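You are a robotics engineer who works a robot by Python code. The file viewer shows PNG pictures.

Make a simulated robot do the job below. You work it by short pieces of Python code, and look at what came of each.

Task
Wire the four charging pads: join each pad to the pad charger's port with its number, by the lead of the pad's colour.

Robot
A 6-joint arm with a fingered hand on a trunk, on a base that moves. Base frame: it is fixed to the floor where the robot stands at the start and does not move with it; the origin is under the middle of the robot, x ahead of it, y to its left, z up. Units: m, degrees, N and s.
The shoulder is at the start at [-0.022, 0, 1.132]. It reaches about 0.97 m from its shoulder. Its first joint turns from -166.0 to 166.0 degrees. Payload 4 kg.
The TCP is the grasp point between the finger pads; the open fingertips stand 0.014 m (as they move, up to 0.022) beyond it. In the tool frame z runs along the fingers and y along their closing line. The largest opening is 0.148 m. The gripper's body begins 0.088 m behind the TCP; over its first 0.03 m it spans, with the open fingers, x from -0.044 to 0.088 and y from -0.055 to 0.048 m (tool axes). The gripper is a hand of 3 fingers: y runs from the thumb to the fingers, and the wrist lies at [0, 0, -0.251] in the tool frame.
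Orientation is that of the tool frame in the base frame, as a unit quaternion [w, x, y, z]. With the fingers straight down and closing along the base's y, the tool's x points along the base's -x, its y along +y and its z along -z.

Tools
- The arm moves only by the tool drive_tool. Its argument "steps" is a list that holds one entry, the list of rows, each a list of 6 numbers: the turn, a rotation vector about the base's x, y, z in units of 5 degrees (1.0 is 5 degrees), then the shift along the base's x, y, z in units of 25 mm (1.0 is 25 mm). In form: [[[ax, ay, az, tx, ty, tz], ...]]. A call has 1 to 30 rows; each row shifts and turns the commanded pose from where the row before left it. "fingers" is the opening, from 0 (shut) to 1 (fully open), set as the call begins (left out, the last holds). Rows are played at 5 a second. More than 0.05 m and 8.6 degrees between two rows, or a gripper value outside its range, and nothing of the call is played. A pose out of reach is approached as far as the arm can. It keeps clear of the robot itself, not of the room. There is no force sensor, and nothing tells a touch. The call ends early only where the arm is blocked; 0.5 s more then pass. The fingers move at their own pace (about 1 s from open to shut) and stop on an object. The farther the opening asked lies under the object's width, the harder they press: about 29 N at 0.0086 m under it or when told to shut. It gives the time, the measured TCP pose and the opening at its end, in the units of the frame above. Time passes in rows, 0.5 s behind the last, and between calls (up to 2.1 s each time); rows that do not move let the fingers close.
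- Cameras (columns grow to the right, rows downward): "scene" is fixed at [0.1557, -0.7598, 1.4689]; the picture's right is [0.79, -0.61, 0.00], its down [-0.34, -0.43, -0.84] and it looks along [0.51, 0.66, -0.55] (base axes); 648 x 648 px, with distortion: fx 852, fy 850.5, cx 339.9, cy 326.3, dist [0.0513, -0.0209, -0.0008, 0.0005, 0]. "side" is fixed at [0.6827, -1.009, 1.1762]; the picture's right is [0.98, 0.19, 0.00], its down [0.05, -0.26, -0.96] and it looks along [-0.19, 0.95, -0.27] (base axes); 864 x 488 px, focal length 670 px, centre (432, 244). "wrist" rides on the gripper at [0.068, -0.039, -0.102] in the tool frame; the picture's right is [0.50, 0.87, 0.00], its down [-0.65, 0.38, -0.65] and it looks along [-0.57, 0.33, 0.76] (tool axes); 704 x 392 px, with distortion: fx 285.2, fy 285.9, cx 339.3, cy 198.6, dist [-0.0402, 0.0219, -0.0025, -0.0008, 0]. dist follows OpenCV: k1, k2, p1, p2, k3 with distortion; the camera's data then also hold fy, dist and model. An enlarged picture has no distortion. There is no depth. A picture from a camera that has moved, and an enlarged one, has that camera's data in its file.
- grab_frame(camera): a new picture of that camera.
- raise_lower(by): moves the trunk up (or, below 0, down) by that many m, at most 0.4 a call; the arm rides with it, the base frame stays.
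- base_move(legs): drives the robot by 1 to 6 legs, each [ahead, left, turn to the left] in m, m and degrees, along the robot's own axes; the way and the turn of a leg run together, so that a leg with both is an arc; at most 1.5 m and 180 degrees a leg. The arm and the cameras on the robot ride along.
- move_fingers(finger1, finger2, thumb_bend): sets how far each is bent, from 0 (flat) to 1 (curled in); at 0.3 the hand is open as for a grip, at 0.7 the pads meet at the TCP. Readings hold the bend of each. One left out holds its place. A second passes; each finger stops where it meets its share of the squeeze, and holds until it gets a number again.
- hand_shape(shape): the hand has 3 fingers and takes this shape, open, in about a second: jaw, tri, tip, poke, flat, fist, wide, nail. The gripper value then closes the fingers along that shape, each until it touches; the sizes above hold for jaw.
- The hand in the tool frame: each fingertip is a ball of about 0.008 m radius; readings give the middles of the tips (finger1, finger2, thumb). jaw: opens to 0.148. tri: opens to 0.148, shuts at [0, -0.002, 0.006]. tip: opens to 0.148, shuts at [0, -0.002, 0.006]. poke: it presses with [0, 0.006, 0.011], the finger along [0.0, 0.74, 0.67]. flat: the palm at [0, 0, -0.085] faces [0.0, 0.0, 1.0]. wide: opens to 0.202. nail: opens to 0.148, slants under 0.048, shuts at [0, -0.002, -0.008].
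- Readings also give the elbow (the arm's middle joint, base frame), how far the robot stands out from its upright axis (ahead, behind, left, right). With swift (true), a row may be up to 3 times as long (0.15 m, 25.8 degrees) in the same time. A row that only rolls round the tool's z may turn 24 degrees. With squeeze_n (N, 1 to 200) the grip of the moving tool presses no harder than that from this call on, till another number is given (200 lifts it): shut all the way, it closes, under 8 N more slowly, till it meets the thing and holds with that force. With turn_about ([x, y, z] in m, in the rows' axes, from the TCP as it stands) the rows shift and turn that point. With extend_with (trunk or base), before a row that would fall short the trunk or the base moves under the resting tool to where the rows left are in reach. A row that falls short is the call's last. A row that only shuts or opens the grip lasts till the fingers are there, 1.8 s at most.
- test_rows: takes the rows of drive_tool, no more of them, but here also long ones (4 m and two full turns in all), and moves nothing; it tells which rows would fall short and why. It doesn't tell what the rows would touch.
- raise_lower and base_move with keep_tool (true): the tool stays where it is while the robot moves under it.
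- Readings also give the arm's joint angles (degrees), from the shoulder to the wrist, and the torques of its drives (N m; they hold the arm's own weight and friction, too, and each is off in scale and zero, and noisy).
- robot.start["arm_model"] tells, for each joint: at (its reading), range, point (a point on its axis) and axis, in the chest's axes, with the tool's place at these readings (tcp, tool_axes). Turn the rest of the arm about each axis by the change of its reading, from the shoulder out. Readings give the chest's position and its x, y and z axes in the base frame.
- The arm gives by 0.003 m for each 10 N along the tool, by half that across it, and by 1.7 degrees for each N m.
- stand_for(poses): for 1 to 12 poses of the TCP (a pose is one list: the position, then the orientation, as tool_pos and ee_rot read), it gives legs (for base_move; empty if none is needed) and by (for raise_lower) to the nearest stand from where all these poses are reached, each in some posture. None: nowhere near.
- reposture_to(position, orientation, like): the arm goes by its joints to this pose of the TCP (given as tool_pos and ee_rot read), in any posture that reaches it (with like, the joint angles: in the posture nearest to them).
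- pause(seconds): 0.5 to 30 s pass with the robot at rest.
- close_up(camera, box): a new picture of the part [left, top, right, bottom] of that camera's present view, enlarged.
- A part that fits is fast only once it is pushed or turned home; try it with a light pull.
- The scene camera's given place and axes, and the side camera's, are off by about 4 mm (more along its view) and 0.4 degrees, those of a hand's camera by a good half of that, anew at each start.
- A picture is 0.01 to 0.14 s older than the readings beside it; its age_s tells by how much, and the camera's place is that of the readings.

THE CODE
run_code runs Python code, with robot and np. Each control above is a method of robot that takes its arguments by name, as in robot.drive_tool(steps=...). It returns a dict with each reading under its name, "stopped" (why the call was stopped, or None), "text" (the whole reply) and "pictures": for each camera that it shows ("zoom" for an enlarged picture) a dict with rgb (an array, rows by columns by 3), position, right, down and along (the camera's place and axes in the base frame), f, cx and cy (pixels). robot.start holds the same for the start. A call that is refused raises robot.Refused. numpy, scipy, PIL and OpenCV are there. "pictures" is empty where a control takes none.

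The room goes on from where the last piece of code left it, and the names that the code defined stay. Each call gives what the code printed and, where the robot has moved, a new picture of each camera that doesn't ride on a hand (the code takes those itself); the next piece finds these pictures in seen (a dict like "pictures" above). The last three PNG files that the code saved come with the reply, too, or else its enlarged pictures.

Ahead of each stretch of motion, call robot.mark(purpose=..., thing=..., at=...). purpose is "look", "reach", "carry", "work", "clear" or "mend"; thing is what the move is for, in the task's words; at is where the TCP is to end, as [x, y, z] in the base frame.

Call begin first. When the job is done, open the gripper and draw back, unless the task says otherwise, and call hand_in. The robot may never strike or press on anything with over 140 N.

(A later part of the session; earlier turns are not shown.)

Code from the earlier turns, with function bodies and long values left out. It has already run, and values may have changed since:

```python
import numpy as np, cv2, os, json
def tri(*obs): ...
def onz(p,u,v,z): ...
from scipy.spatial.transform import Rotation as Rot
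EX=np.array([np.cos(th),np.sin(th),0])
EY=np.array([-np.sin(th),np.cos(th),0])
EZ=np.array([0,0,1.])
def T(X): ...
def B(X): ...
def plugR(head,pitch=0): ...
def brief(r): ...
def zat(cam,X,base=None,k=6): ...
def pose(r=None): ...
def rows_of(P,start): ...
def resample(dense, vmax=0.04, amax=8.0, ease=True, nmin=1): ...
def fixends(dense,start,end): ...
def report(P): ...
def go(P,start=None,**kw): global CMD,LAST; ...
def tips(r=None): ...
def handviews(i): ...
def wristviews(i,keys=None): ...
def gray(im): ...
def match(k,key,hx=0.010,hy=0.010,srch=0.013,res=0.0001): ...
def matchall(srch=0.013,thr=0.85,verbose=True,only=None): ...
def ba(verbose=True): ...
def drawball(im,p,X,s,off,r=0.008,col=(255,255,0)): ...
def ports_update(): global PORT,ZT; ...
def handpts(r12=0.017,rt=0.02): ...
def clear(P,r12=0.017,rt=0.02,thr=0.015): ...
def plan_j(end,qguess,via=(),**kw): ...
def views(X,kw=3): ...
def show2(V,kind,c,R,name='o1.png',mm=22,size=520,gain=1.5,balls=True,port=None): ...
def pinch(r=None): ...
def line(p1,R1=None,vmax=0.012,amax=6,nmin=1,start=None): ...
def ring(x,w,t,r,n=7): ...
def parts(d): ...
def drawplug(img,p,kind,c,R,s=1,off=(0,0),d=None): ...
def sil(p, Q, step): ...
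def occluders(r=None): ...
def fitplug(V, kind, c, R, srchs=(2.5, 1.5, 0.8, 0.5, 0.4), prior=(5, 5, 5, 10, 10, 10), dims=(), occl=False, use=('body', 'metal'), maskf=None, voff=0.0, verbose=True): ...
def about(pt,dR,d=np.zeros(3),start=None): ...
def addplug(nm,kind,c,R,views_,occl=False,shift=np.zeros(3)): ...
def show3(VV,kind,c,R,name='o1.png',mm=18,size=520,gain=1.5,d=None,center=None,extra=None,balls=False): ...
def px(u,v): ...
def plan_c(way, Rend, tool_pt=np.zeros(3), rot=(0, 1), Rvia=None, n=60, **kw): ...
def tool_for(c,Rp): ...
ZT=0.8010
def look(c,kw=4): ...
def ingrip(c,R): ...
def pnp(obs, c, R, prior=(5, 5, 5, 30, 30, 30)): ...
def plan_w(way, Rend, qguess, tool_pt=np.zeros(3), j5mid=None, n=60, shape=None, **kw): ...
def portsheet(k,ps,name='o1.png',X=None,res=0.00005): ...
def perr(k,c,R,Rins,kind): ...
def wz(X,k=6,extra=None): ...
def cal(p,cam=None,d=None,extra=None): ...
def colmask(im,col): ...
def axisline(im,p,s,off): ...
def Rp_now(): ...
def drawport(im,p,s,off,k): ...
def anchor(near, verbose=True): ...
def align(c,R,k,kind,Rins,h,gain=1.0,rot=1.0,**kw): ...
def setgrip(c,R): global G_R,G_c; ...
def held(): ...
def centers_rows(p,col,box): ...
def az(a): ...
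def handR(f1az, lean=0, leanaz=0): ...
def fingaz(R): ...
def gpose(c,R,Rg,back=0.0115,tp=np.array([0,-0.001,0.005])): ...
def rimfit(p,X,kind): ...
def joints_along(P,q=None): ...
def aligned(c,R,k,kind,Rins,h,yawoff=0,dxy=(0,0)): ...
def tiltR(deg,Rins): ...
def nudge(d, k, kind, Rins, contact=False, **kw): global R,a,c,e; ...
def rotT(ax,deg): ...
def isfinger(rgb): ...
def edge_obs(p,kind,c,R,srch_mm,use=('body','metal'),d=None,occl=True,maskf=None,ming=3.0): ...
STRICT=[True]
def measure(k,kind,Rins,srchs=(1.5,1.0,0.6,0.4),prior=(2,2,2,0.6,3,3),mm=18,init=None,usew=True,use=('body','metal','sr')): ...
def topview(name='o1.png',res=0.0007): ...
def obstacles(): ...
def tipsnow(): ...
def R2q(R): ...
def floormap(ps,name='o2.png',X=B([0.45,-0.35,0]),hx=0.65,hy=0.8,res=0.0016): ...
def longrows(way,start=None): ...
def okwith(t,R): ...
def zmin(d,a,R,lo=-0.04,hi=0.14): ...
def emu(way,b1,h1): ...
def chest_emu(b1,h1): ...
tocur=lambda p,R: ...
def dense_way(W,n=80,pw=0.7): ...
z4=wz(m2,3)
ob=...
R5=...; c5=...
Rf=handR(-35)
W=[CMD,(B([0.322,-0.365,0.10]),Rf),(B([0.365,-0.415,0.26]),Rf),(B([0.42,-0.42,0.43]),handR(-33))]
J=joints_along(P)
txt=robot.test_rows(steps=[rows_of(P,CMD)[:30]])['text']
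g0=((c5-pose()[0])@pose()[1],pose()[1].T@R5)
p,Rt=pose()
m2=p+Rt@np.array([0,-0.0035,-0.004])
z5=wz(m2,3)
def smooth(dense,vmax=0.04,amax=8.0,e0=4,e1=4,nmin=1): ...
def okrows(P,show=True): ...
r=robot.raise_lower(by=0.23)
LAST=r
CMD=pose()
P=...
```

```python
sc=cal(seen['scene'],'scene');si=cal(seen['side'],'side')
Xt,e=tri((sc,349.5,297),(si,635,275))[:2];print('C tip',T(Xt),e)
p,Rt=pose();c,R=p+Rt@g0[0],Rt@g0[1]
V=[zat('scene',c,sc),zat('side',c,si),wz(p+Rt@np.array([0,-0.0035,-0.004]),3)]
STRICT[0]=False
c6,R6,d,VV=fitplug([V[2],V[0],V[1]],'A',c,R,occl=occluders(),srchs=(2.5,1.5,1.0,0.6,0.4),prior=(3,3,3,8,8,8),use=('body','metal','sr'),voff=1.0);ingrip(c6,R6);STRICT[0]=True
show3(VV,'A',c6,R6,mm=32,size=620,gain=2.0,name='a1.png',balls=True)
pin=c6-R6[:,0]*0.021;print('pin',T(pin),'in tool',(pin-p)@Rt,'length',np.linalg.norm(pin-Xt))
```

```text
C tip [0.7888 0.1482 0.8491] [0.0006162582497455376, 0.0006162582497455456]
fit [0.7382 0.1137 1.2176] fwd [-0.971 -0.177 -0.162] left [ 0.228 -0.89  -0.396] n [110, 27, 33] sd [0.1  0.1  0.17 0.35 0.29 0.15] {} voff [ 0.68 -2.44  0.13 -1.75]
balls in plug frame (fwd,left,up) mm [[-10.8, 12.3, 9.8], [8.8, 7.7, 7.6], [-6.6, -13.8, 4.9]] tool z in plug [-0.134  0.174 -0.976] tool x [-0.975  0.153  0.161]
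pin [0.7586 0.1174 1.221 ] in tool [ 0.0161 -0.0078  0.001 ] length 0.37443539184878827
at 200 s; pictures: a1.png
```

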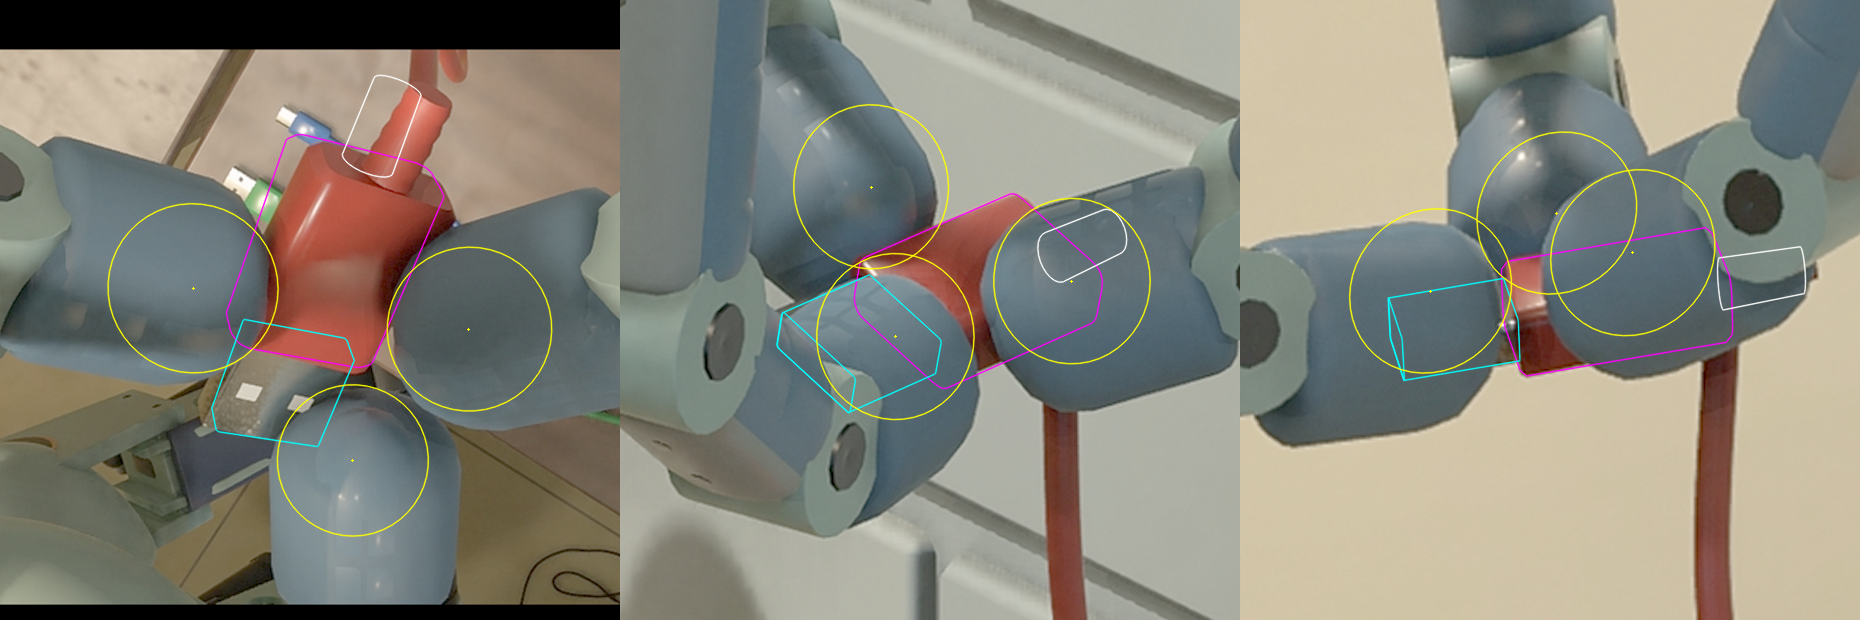

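```python
PINT=np.array([0.0161,-0.0078,0.001])
def leanR(f1az,bx_,by_):
    # wrist leans bx_ deg toward -ex, by_ deg toward -ey
    return Rot.from_rotvec(EX*np.radians(by_)).as_matrix()@Rot.from_rotvec(-EY*np.radians(bx_)).as_matrix()@handR(f1az)
def viapt(W,pt,n=80):
    D=dense_way([(CMD[0]+CMD[1]@pt,CMD[1])]+W,n);return [(p-R@pt,R) for p,R in D]
Re=leanR(-30,22,32);print(T(Re[:,2]))
ERR=pose()[0]-CMD[0]
W=[(B([0.752,0.06,1.16]),leanR(-30,15,18)),(B([0.749,-0.125,1.02]),leanR(-30,17,22)),(B([0.748,-0.245,0.885]),leanR(-30,20,28)),(B([0.748,-0.2885,0.803]),Re)]
P=smooth(viapt(W,PINT),vmax=0.032,e0=3,e1=5);okrows(P)
p,R=P[-1]
for nm,q in (('thumb ball',[0.0007,-0.018,-0.008]),('thumb link',[0,-0.032,-0.007]),('thumb knuckle',[0,-0.045,-0.008])): print(nm,T(p+R@np.array(q))-[0,-0.268,ZT])
robot.mark(purpose='carry',thing='red lead: lay it on the shelf, large plug just past the near edge',at=list(map(float,p)))
go(P)
p,Rt=pose();pin=p+Rt@PINT;print(T(pin))
V=[zat('scene',pin,k=6),zat('side',pin,k=6),wz(pin,2)]
show3(V,None,pin,Rt,mm=50,size=620,gain=1.9,name='a1.png',center=pin)
```

```text
[ 0.3746  0.4913 -0.7863]
23 joints min [-54.  -6.  83.   9.  55.  12.   0.] max [  4.  49. 111.  45.  67.  91.   0.] step 6.0 every row is in reach
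thumb ball [ 0.7303 -0.0132  0.011 ]
thumb link [ 0.7301 -0.0007  0.0174]
thumb knuckle [0.7297 0.0098 0.0251]
t 205.0 T [ 0.7338 -0.2934  0.794 ] err mm [ 1.1 -1.  -0.5] deg [-0.61  0.21  0.24] w 0.0152 [0.73, 0.72, 0.57] [[0.0099, 0.0076, -0.0092], [-0.0105, 0.0061, -0.009], [0.0007, -0.0179, -0.0081]] [4.0, 49.1, 0.0, 83.2, 44.2, 58.9, 12.6]
[ 0.7491 -0.2894  0.8024]
at 205 s; pictures: scene, side, a1.png
```

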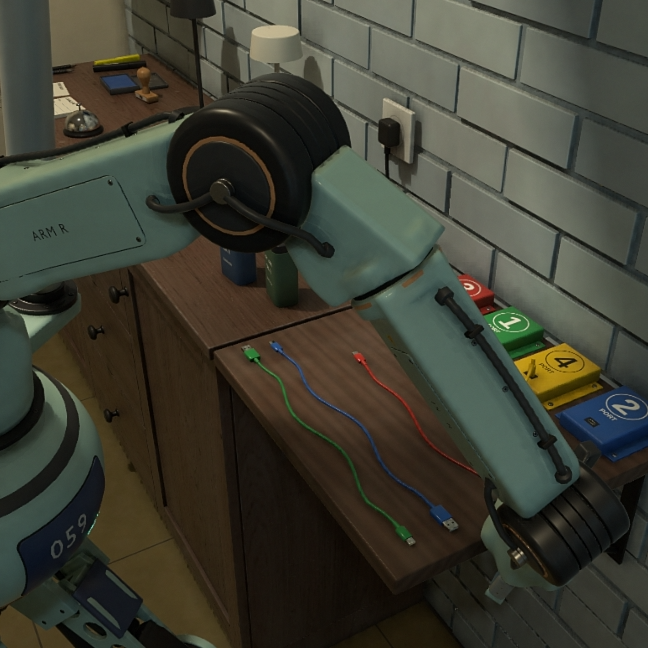

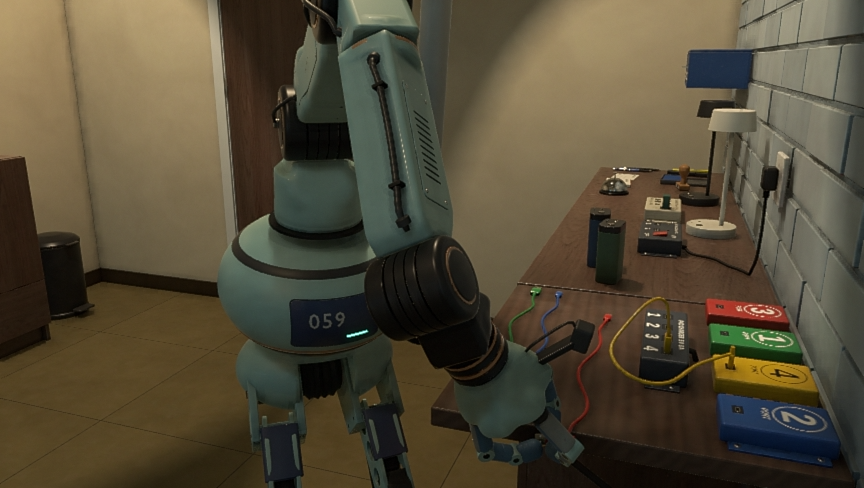

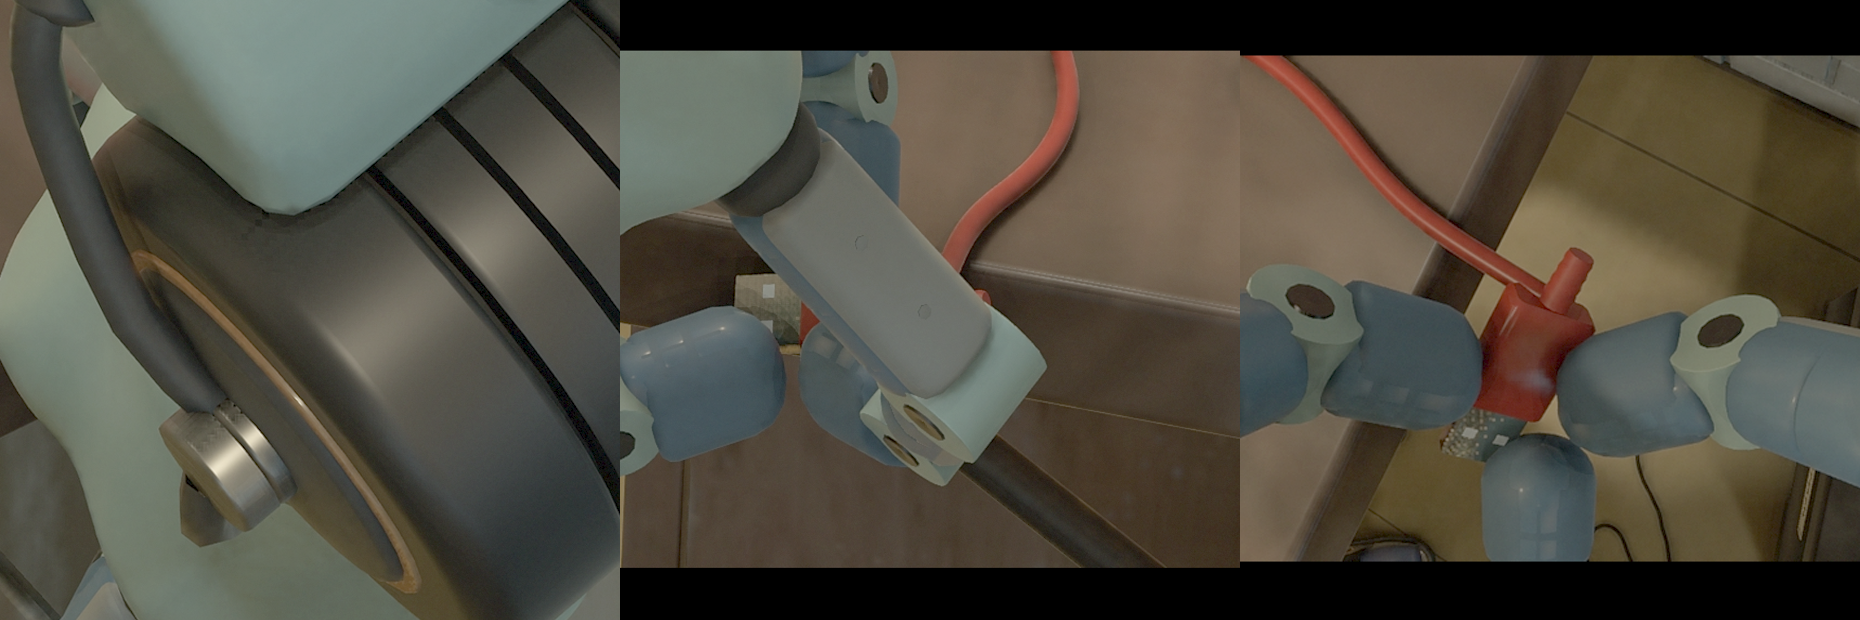

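```python
p,Rt=CMD
robot.mark(purpose='clear',thing='red lead: let the large plug hang at the near edge',at=list(map(float,p-EZ*0.004)))
go([(p-EZ*0.002+EY*0.0005,Rt),(p-EZ*0.004+EY*0.001,Rt)])
go([CMD]*2,fingers=0.27)
p,Rt=pose();pin=p+Rt@PINT-EZ*0.012
V=[zat('side',pin,k=6),wz(pin,2)]
show3(V,None,pin,Rt,mm=50,size=700,gain=1.9,name='a1.png',center=pin)
```

```text
t 205.8 T [ 0.733  -0.2906  0.7908] err mm [0.3 0.8 0.3] deg [-0.61  0.21  0.24] w 0.0152 [0.73, 0.72, 0.57] [[0.0099, 0.0076, -0.0092], [-0.0105, 0.0061, -0.009], [0.0007, -0.0179, -0.0081]] [3.9, 49.4, 0.0, 83.4, 44.4, 58.6, 12.3]
t 207.1 T [ 0.7331 -0.2906  0.7907] err mm [0.4 0.8 0.2] deg [-0.61  0.21  0.24] w 0.0384 [0.64, 0.64, 0.52] [[0.0238, 0.0135, -0.0077], [-0.0241, 0.0133, -0.0071], [0.0004, -0.0282, -0.0076]] [3.9, 49.4, 0.0, 83.4, 44.4, 58.6, 12.3]
at 208 s; pictures: scene, side, a1.png
```

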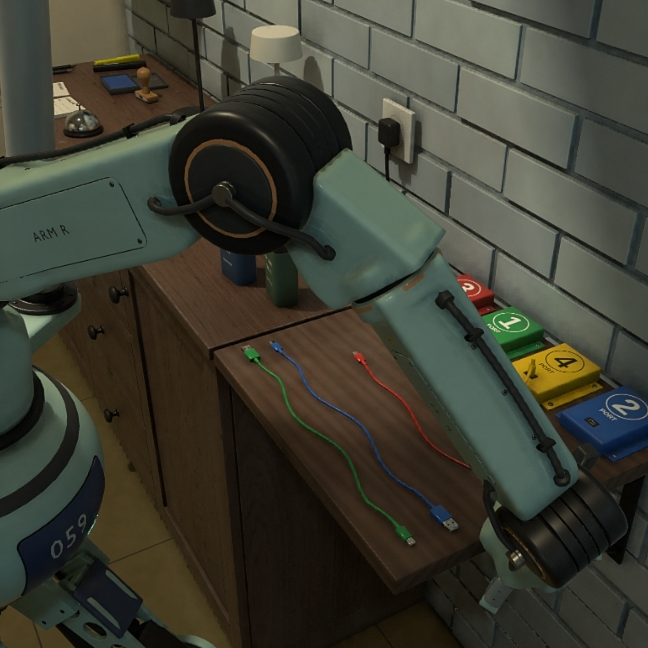

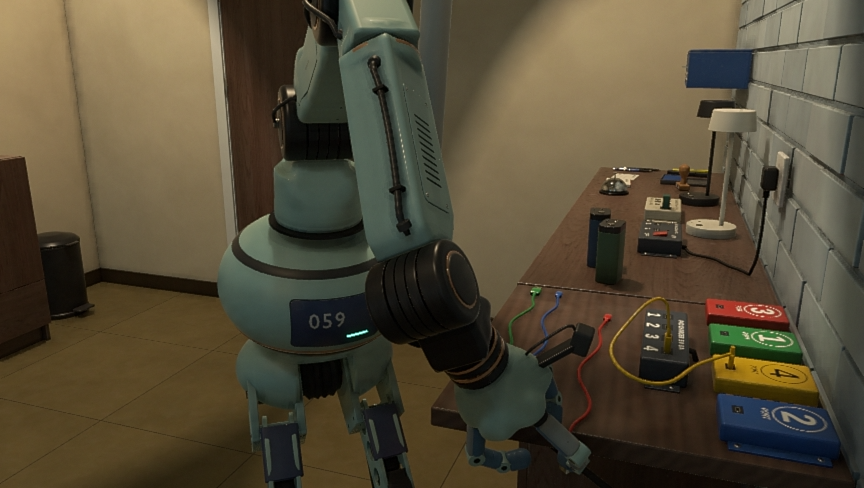

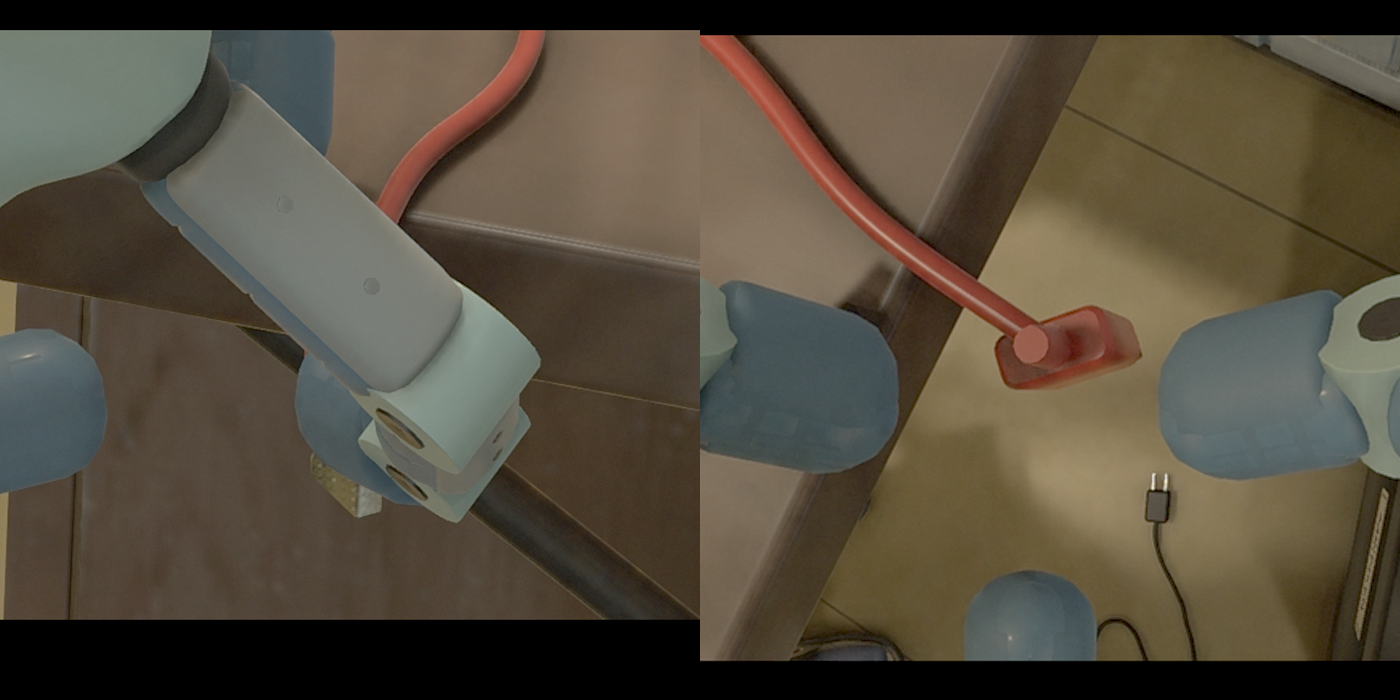

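```python
Wtop=V[1]
pinH=onz(*px(1050,346),0.791);print(T(pinH))
Rg=handR(20,22,-90)
pb=B([0.746,-0.310,0.838])
P=resample(dense_way([CMD,(CMD[0]+B([0.001,-0.007,0.02]),leanR(-24,18,30)),(pb,Rg)]),vmax=0.012,amax=8.3);okrows(P)
clear([P[-1]],0.082,0.082,thr=0.03)
robot.mark(purpose='reach',thing='red lead: large plug',at=list(map(float,pinH-EZ*0.009)))
go(P)
r=robot.hand_shape(shape='jaw');LAST=r
cH=pinH-EZ*0.021
V=[zat('scene',cH),zat('side',cH),wz(cH,4)]
RH=plugR(42,90)
show3(V,'A',cH,RH,mm=30,size=620,gain=1.9,name='a1.png')
```

```text
[ 0.7491 -0.2872  0.791 ]
9 joints min [ -4.  48.  66.  16.  59. -12.   0.] max [ 4. 49. 83. 43. 71. 12.  0.] step 5.0 every row is in reach
clear: {}
t 209.9 T [ 0.7466 -0.3108  0.8377] err mm [ 0.6 -0.8 -0.3] deg [-0.27 -0.14 -0.15] w 0.0387 [0.64, 0.64, 0.52] [[0.0238, 0.0135, -0.0077], [-0.0241, 0.0133, -0.0071], [0.0004, -0.0282, -0.0076]] [-4.2, 49.1, 0.0, 66.9, 15.6, 70.8, -12.1]
at 211 s; pictures: scene, side, a1.png
```

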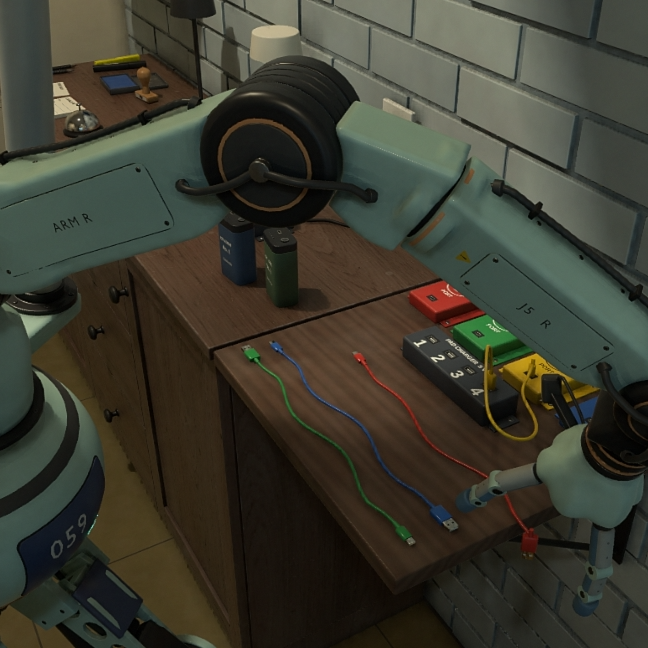

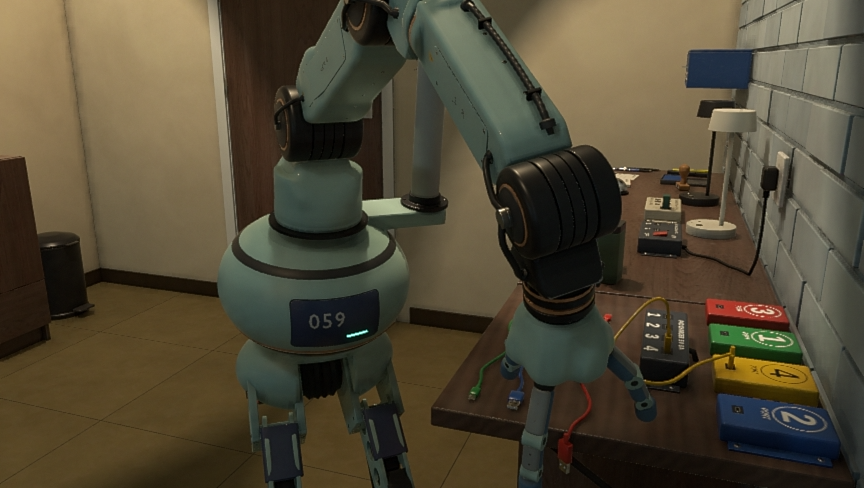

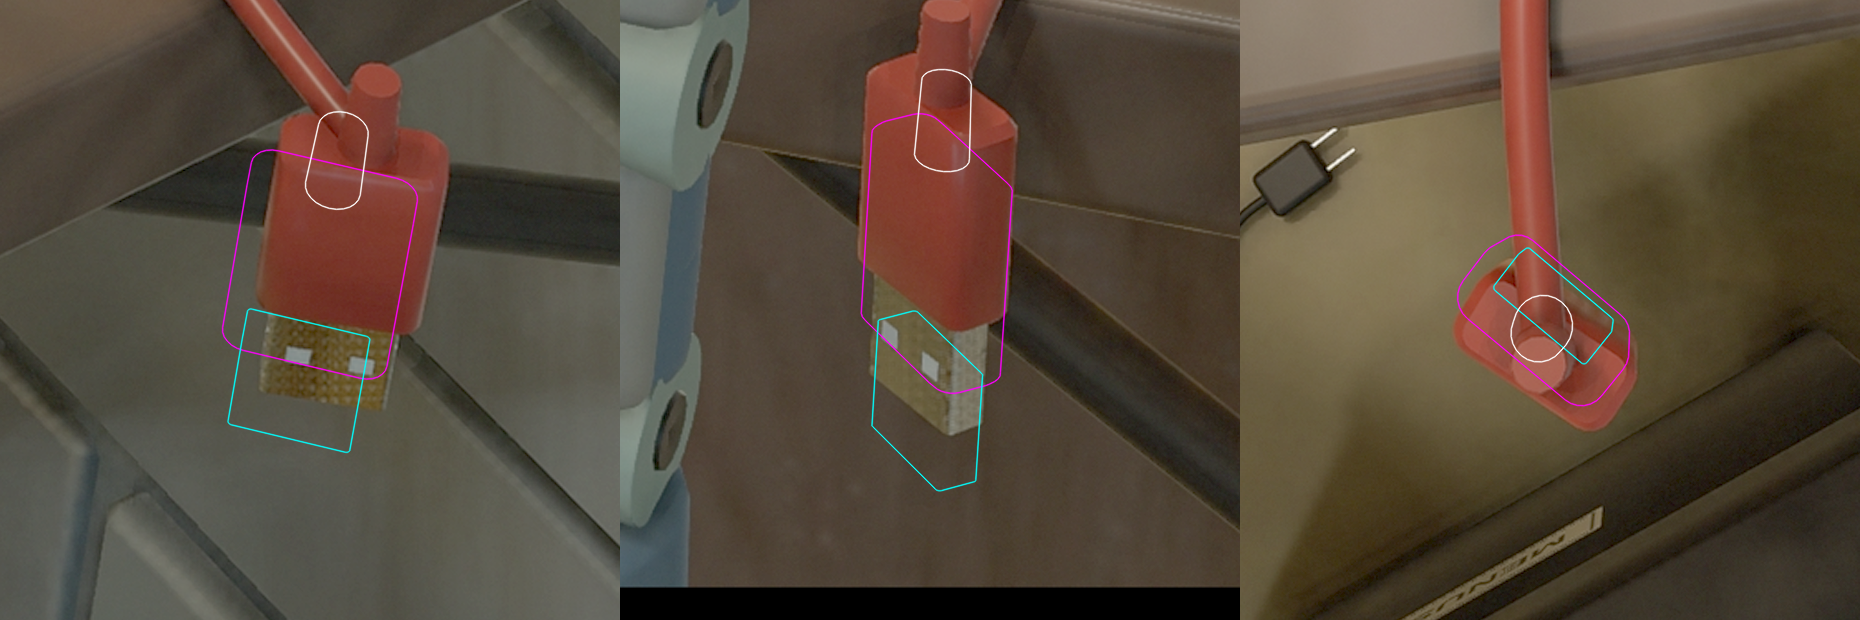

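```python
STRICT[0]=False
cH,RH,d,VV=fitplug([V[2],V[0],V[1]],'A',cH+B([0,-0.002,0.007]),plugR(45,90),srchs=(2.5,1.5,1.0,0.6,0.4),prior=(3,3,3,8,8,8),use=('body','metal','sr'),voff=1.0);STRICT[0]=True
show3(VV,'A',cH,RH,mm=30,size=620,gain=1.9,name='a1.png')
print('top az',np.degrees(np.arctan2(*T(RH[:,2])[[1,0]])),'pin',T(cH-RH[:,0]*0.021))
for lam in (15,20,25):
  for f1 in (15,20,25):
    Rg=handR(f1,lam,-90);g=cH-RH[:,0]*0.012-Rg@np.array([0,-0.001,0.006]);print(lam,f1,end=' ');clear([(g,Rg)],0.021,0.021,thr=0.012)
```

```text
fit [ 0.7495 -0.2889  0.7778] fwd [ 0.005  0.002 -1.   ] left [-0.751  0.661 -0.002] n [116, 204, 207] sd [0.26 0.02 0.03 0.13 0.05 0.05] {} voff [ 0.76  0.59 -0.44  0.26]
top az 48.64763418577979 pin [ 0.7494 -0.2889  0.7988]
15 15 clear: {'table/f1mid': (10.3, 0), 'table/f1tip': (8.0, 0), 'table/thmid': (2.5, 0), 'table/thtip': (-2.2, 0)}
15 20 clear: {'table/f1mid': (8.3, 0), 'table/f1tip': (6.3, 0), 'table/thmid': (3.0, 0), 'table/thtip': (-0.8, 0)}
15 25 clear: {'table/f1mid': (6.5, 0), 'table/f1tip': (4.4, 0), 'table/thmid': (3.8, 0), 'table/thtip': (0.8, 0)}
20 15 clear: {'table/f1mid': (11.7, 0), 'table/f1tip': (8.1, 0), 'table/thmid': (4.5, 0), 'table/thtip': (-1.0, 0)}
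20 20 clear: {'table/f1mid': (9.8, 0), 'table/f1tip': (6.4, 0), 'table/thmid': (4.9, 0), 'table/thtip': (0.3, 0)}
20 25 clear: {'table/f1mid': (8.1, 0), 'table/f1tip': (4.8, 0), 'table/thmid': (5.7, 0), 'table/thtip': (1.7, 0)}
25 15 clear: {'table/f1tip': (8.3, 0), 'table/thmid': (6.5, 0), 'table/thtip': (-0.2, 0)}
25 20 clear: {'table/f1mid': (11.3, 0), 'table/f1tip': (6.7, 0), 'table/thmid': (6.9, 0), 'table/thtip': (0.9, 0)}
25 25 clear: {'table/f1mid': (9.8, 0), 'table/f1tip': (5.1, 0), 'table/thmid': (7.5, 0), 'table/thtip': (2.2, 0)}
at 211 s; pictures: a1.png
```

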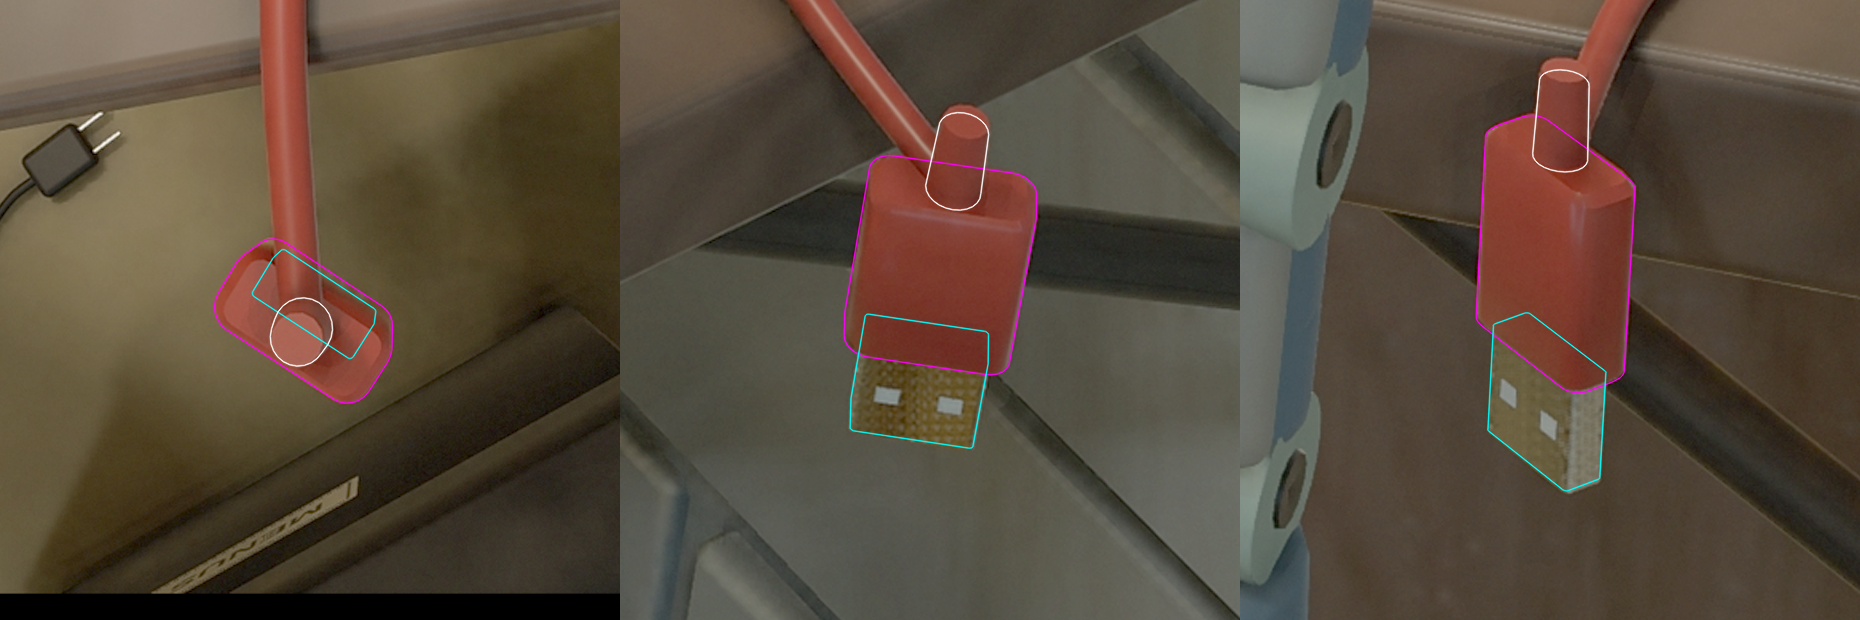

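```python
ERR=pose()[0]-CMD[0]
Rg=handR(23,18,-90);g=cH-RH[:,0]*0.012-Rg@np.array([0,-0.0005,0.0055])-ERR*0.5
P=smooth(dense_way([CMD,(g+B([0,-0.006,0.024]),Rg),(g,Rg)]),vmax=0.011,e0=4,e1=2);okrows(P);clear(P[4:],0.0195,0.0195,thr=0.008)
tqf=np.array(LAST['joint torques'])
r=go(P,fingers=0.155,squeeze_n=16);print(np.array(r['joint torques'])-tqf)
V=[zat('scene',cH),zat('side',cH),wz(cH+EZ*0.01,3)]
ingrip(cH,RH)
show3(V,'A',cH,RH,mm=30,size=620,gain=1.9,name='a1.png',balls=True,center=cH+EZ*0.01)
```

```text
8 joints min [ -7.  48.  67.  13.  61. -14.   0.] max [ -4.  50.  73.  15.  71. -12.   0.] step 3.0 every row is in reach
clear: {'table/f1tip': (5.3, 3), 'table/thtip': (0.9, 3), 'table/thmid': (3.5, 3), 'table/f1mid': (7.4, 3)}
t 212.9 T [ 0.7476 -0.2913  0.803 ] err mm [-2.4 -0.6  9.1] deg [0.84 1.36 0.28] w 0.0534 [0.62, 0.62, 0.49] [[0.0183, 0.0115, 0.0057], [-0.0185, 0.0113, 0.0058], [0.0004, -0.0482, 0.0057]] [-6.7, 50.1, 0.0, 71.2, 13.1, 63.9, -12.7]
[-0.69 10.63 -0.26  2.69 -0.62 -2.99 -0.27]
balls in plug frame (fwd,left,up) mm [[-21.7, -9.3, 17.2], [-12.9, -10.8, -18.5], [-30.3, 47.8, -6.2]] tool z in plug [0.947 0.233 0.222] tool x [-0.239  0.048  0.97 ]
at 214 s; pictures: scene, side, a1.png
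```

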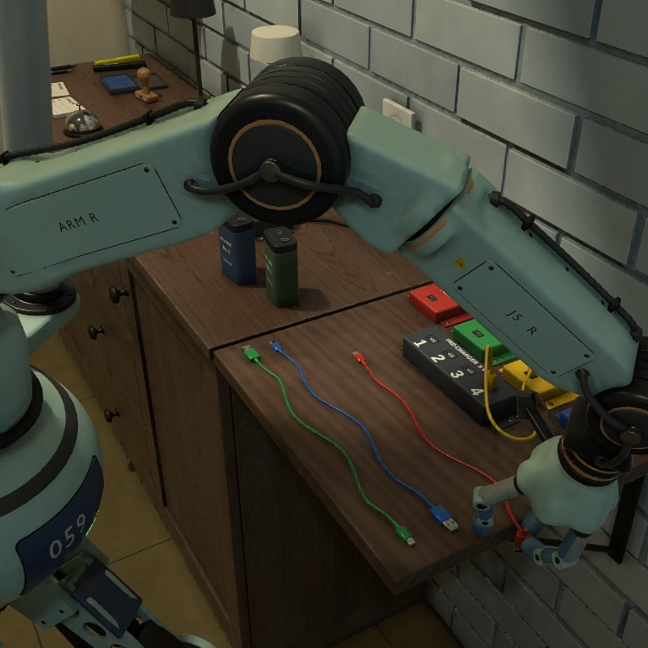

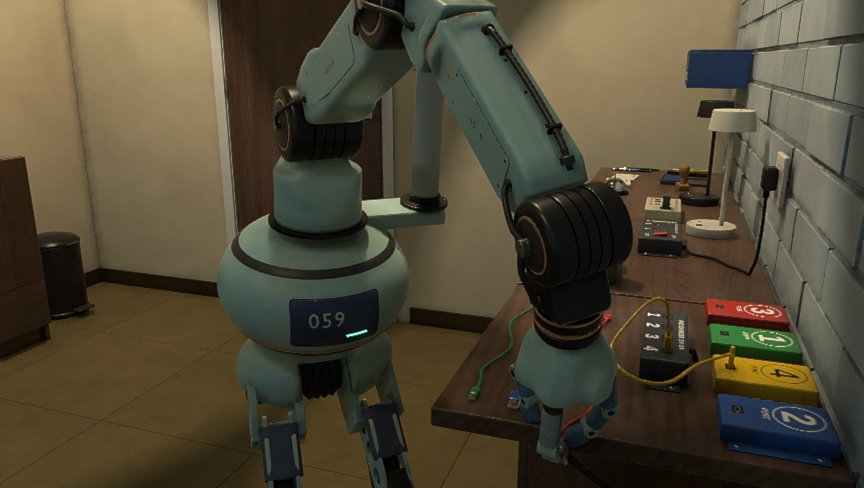

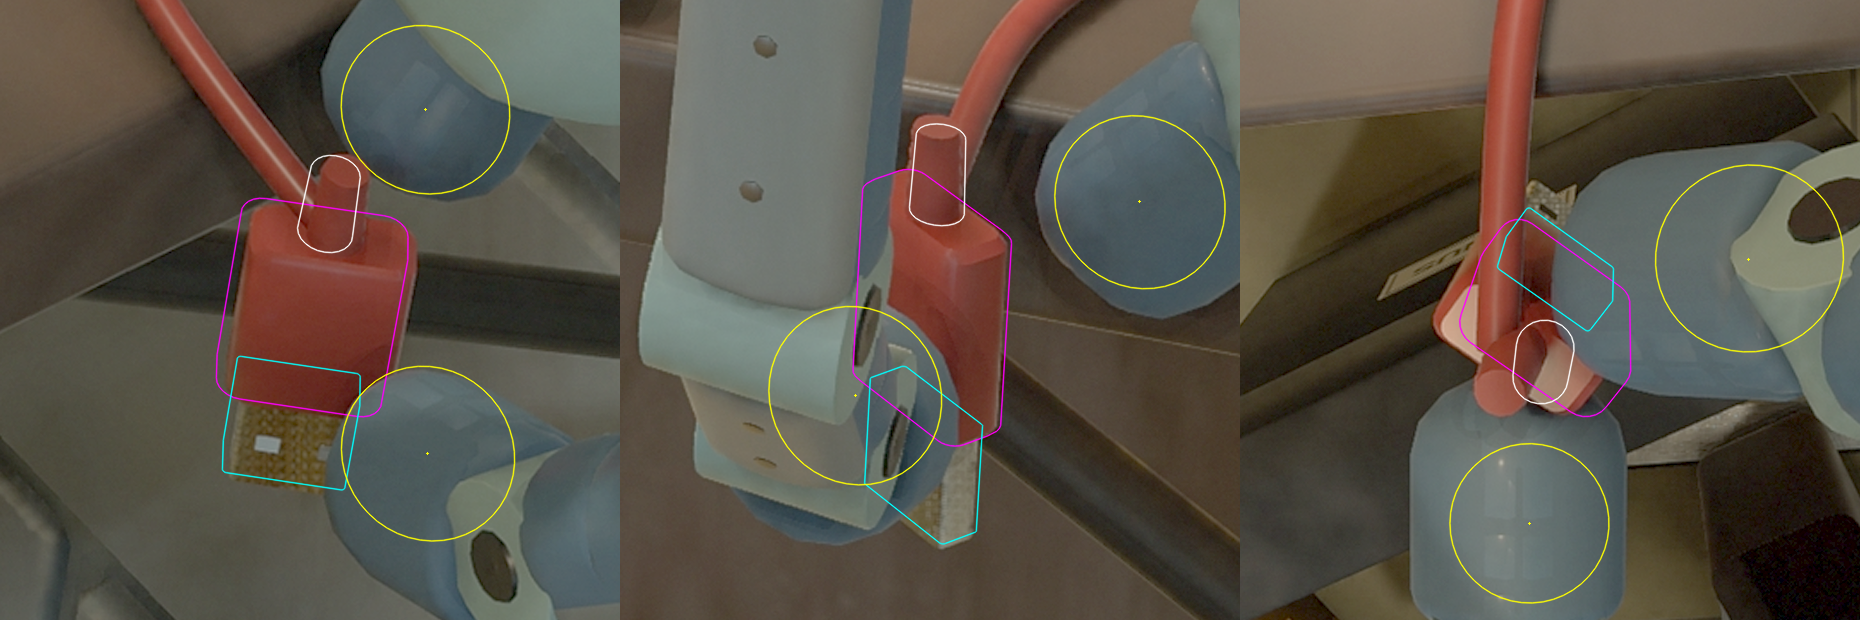

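```python
robot.mark(purpose='mend',thing='red lead: large plug, free the thumb from the shelf',at=list(map(float,g)))
up=B([0,-0.0035,0.017])
r=go([(g+up*0.6,Rg),(g+up,Rg)]+[(g+up,Rg)]*4);print(np.array(r['joint torques'])-tqf)
V=[zat('scene',cH),zat('side',cH),wz(cH+EZ*0.015,3)]
ingrip(cH,RH)
show3(V,'A',cH,RH,mm=30,size=620,gain=1.9,name='a1.png',balls=True,center=cH+EZ*0.016)
```

```text
t 215.1 T [ 0.7511 -0.2945  0.811 ] err mm [ 1.1 -0.3  0.1] deg [-0.15 -0.16  0.21] w 0.0284 [0.72, 0.71, 0.58] [[0.0086, -0.0026, 0.0018], [-0.0093, -0.0024, 0.0029], [0.0002, -0.0232, 0.0009]] [-6.5, 48.4, 0.0, 72.6, 13.5, 62.4, -13.4]
[-0.27  0.18 -0.14 -0.24 -0.13 -0.11  0.04]
balls in plug frame (fwd,left,up) mm [[-34.1, -1.6, 5.5], [-28.6, -2.6, -11.6], [-36.7, 17.9, -4.9]] tool z in plug [0.953 0.203 0.227] tool x [-0.242  0.054  0.969]
at 215 s; pictures: scene, side, a1.png
```

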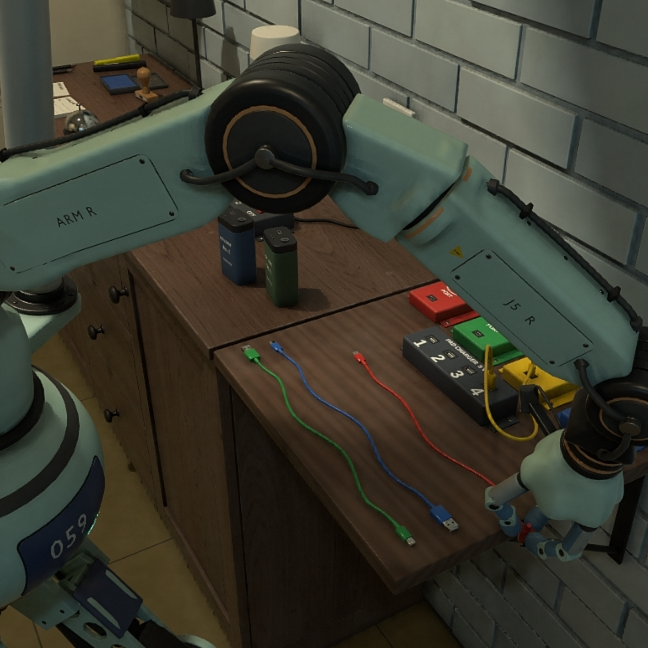

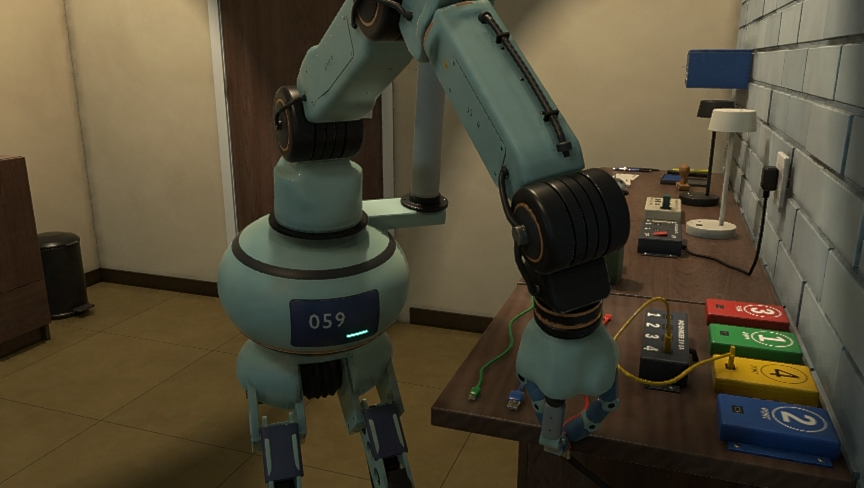

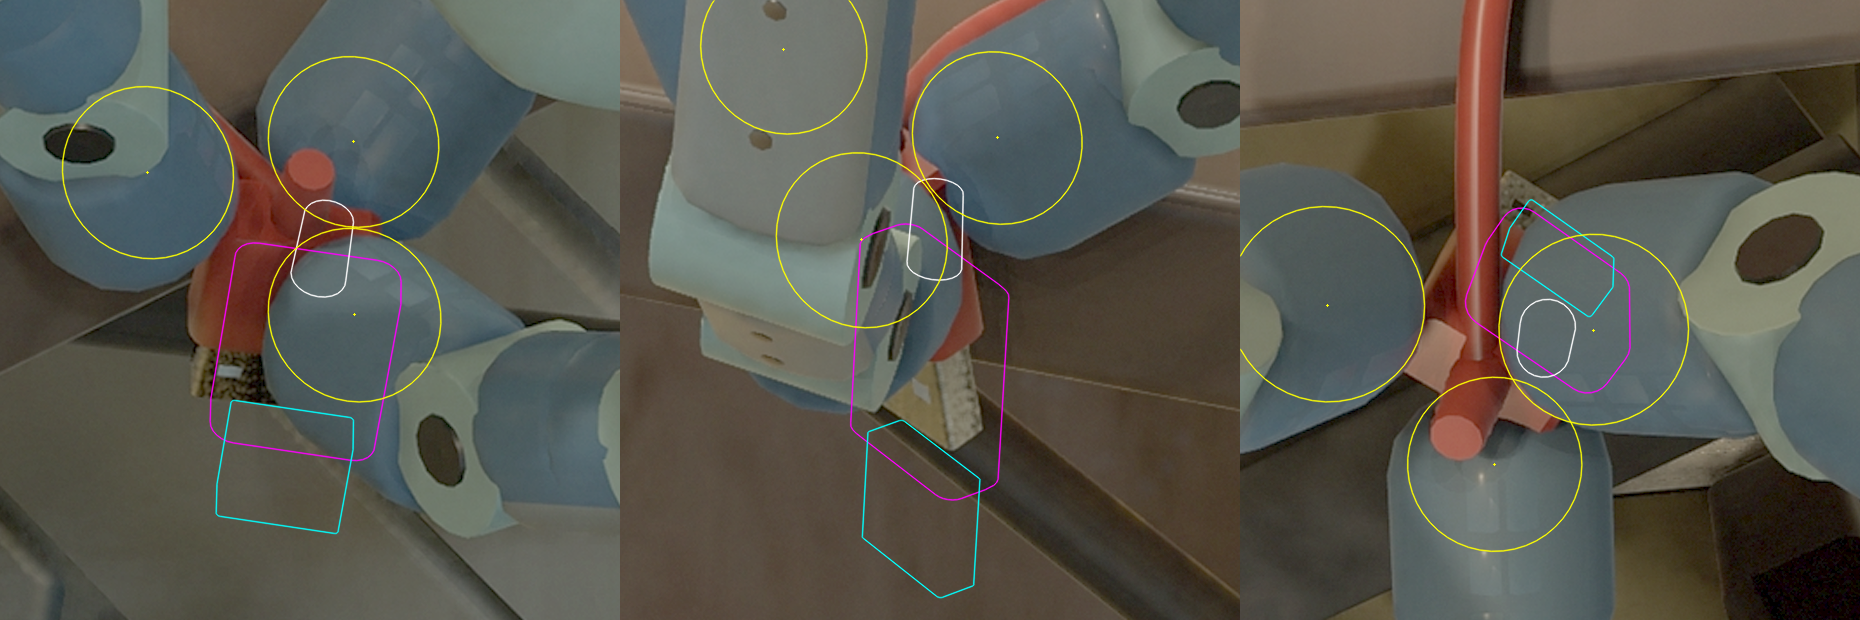

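```python
Vh=V
ob=[((-0.0295,0,0),px(311,170)),((-0.0295,0,0),px(1457,437)),((0.0116,-0.0059,-0.00225),px(950,448)),((0.0116,-0.0059,0.00225),px(981,421)),((0.0116,0.0059,-0.00225),px(193,393)),((0.0116,0.0059,0.00225),px(1507,172)),((0,0.0059,-0.00225),px(195,348))]
c1,R1=pnp(ob,cH+EZ*0.01,RH,prior=(5,5,5,20,20,20))
c1,R1,d,VV=fitplug([V[2],V[0],V[1]],'A',c1,R1,occl=occluders(),srchs=(1.2,1.0,0.6,0.4),prior=(2,2,2,4,4,4),use=('body','metal','sr'),voff=1.0);ingrip(c1,R1)
show3(VV,'A',c1,R1,mm=30,size=620,gain=1.9,name='a1.png',balls=True,center=cH+EZ*0.016)
print((tipsnow()-pose()[0])@pose()[1])
```

```text
pnp [ 0.7468 -0.2855  0.7905] fwd [ 0.1488  0.2097 -0.9664] top [0.5681 0.7817 0.2571] res mm [-0.3  0.3 -0.1 -0.   0.1  0.1  0.3  0.3 -0.6  0.2 -0.5  0.3  0.8 -0.9]
fit [ 0.7469 -0.2857  0.7916] fwd [ 0.146  0.192 -0.97 ] left [-0.786  0.618  0.004] n [76, 85, 82] sd [0.3  0.03 0.21 0.37 0.07 0.06] {} voff [0.18 0.67 0.02 0.91]
balls in plug frame (fwd,left,up) mm [[-18.6, -5.8, 9.2], [-17.4, -5.8, -8.7], [-23.2, 14.3, 0.7]] tool z in plug [0.983 0.185 0.005] tool x [-0.006  0.002  1.   ]
[[ 0.0085 -0.0016  0.0015]
 [-0.0092 -0.0025  0.0023]
 [ 0.0005 -0.0232  0.0004]]
at 215 s; pictures: scene, side, a1.png
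```

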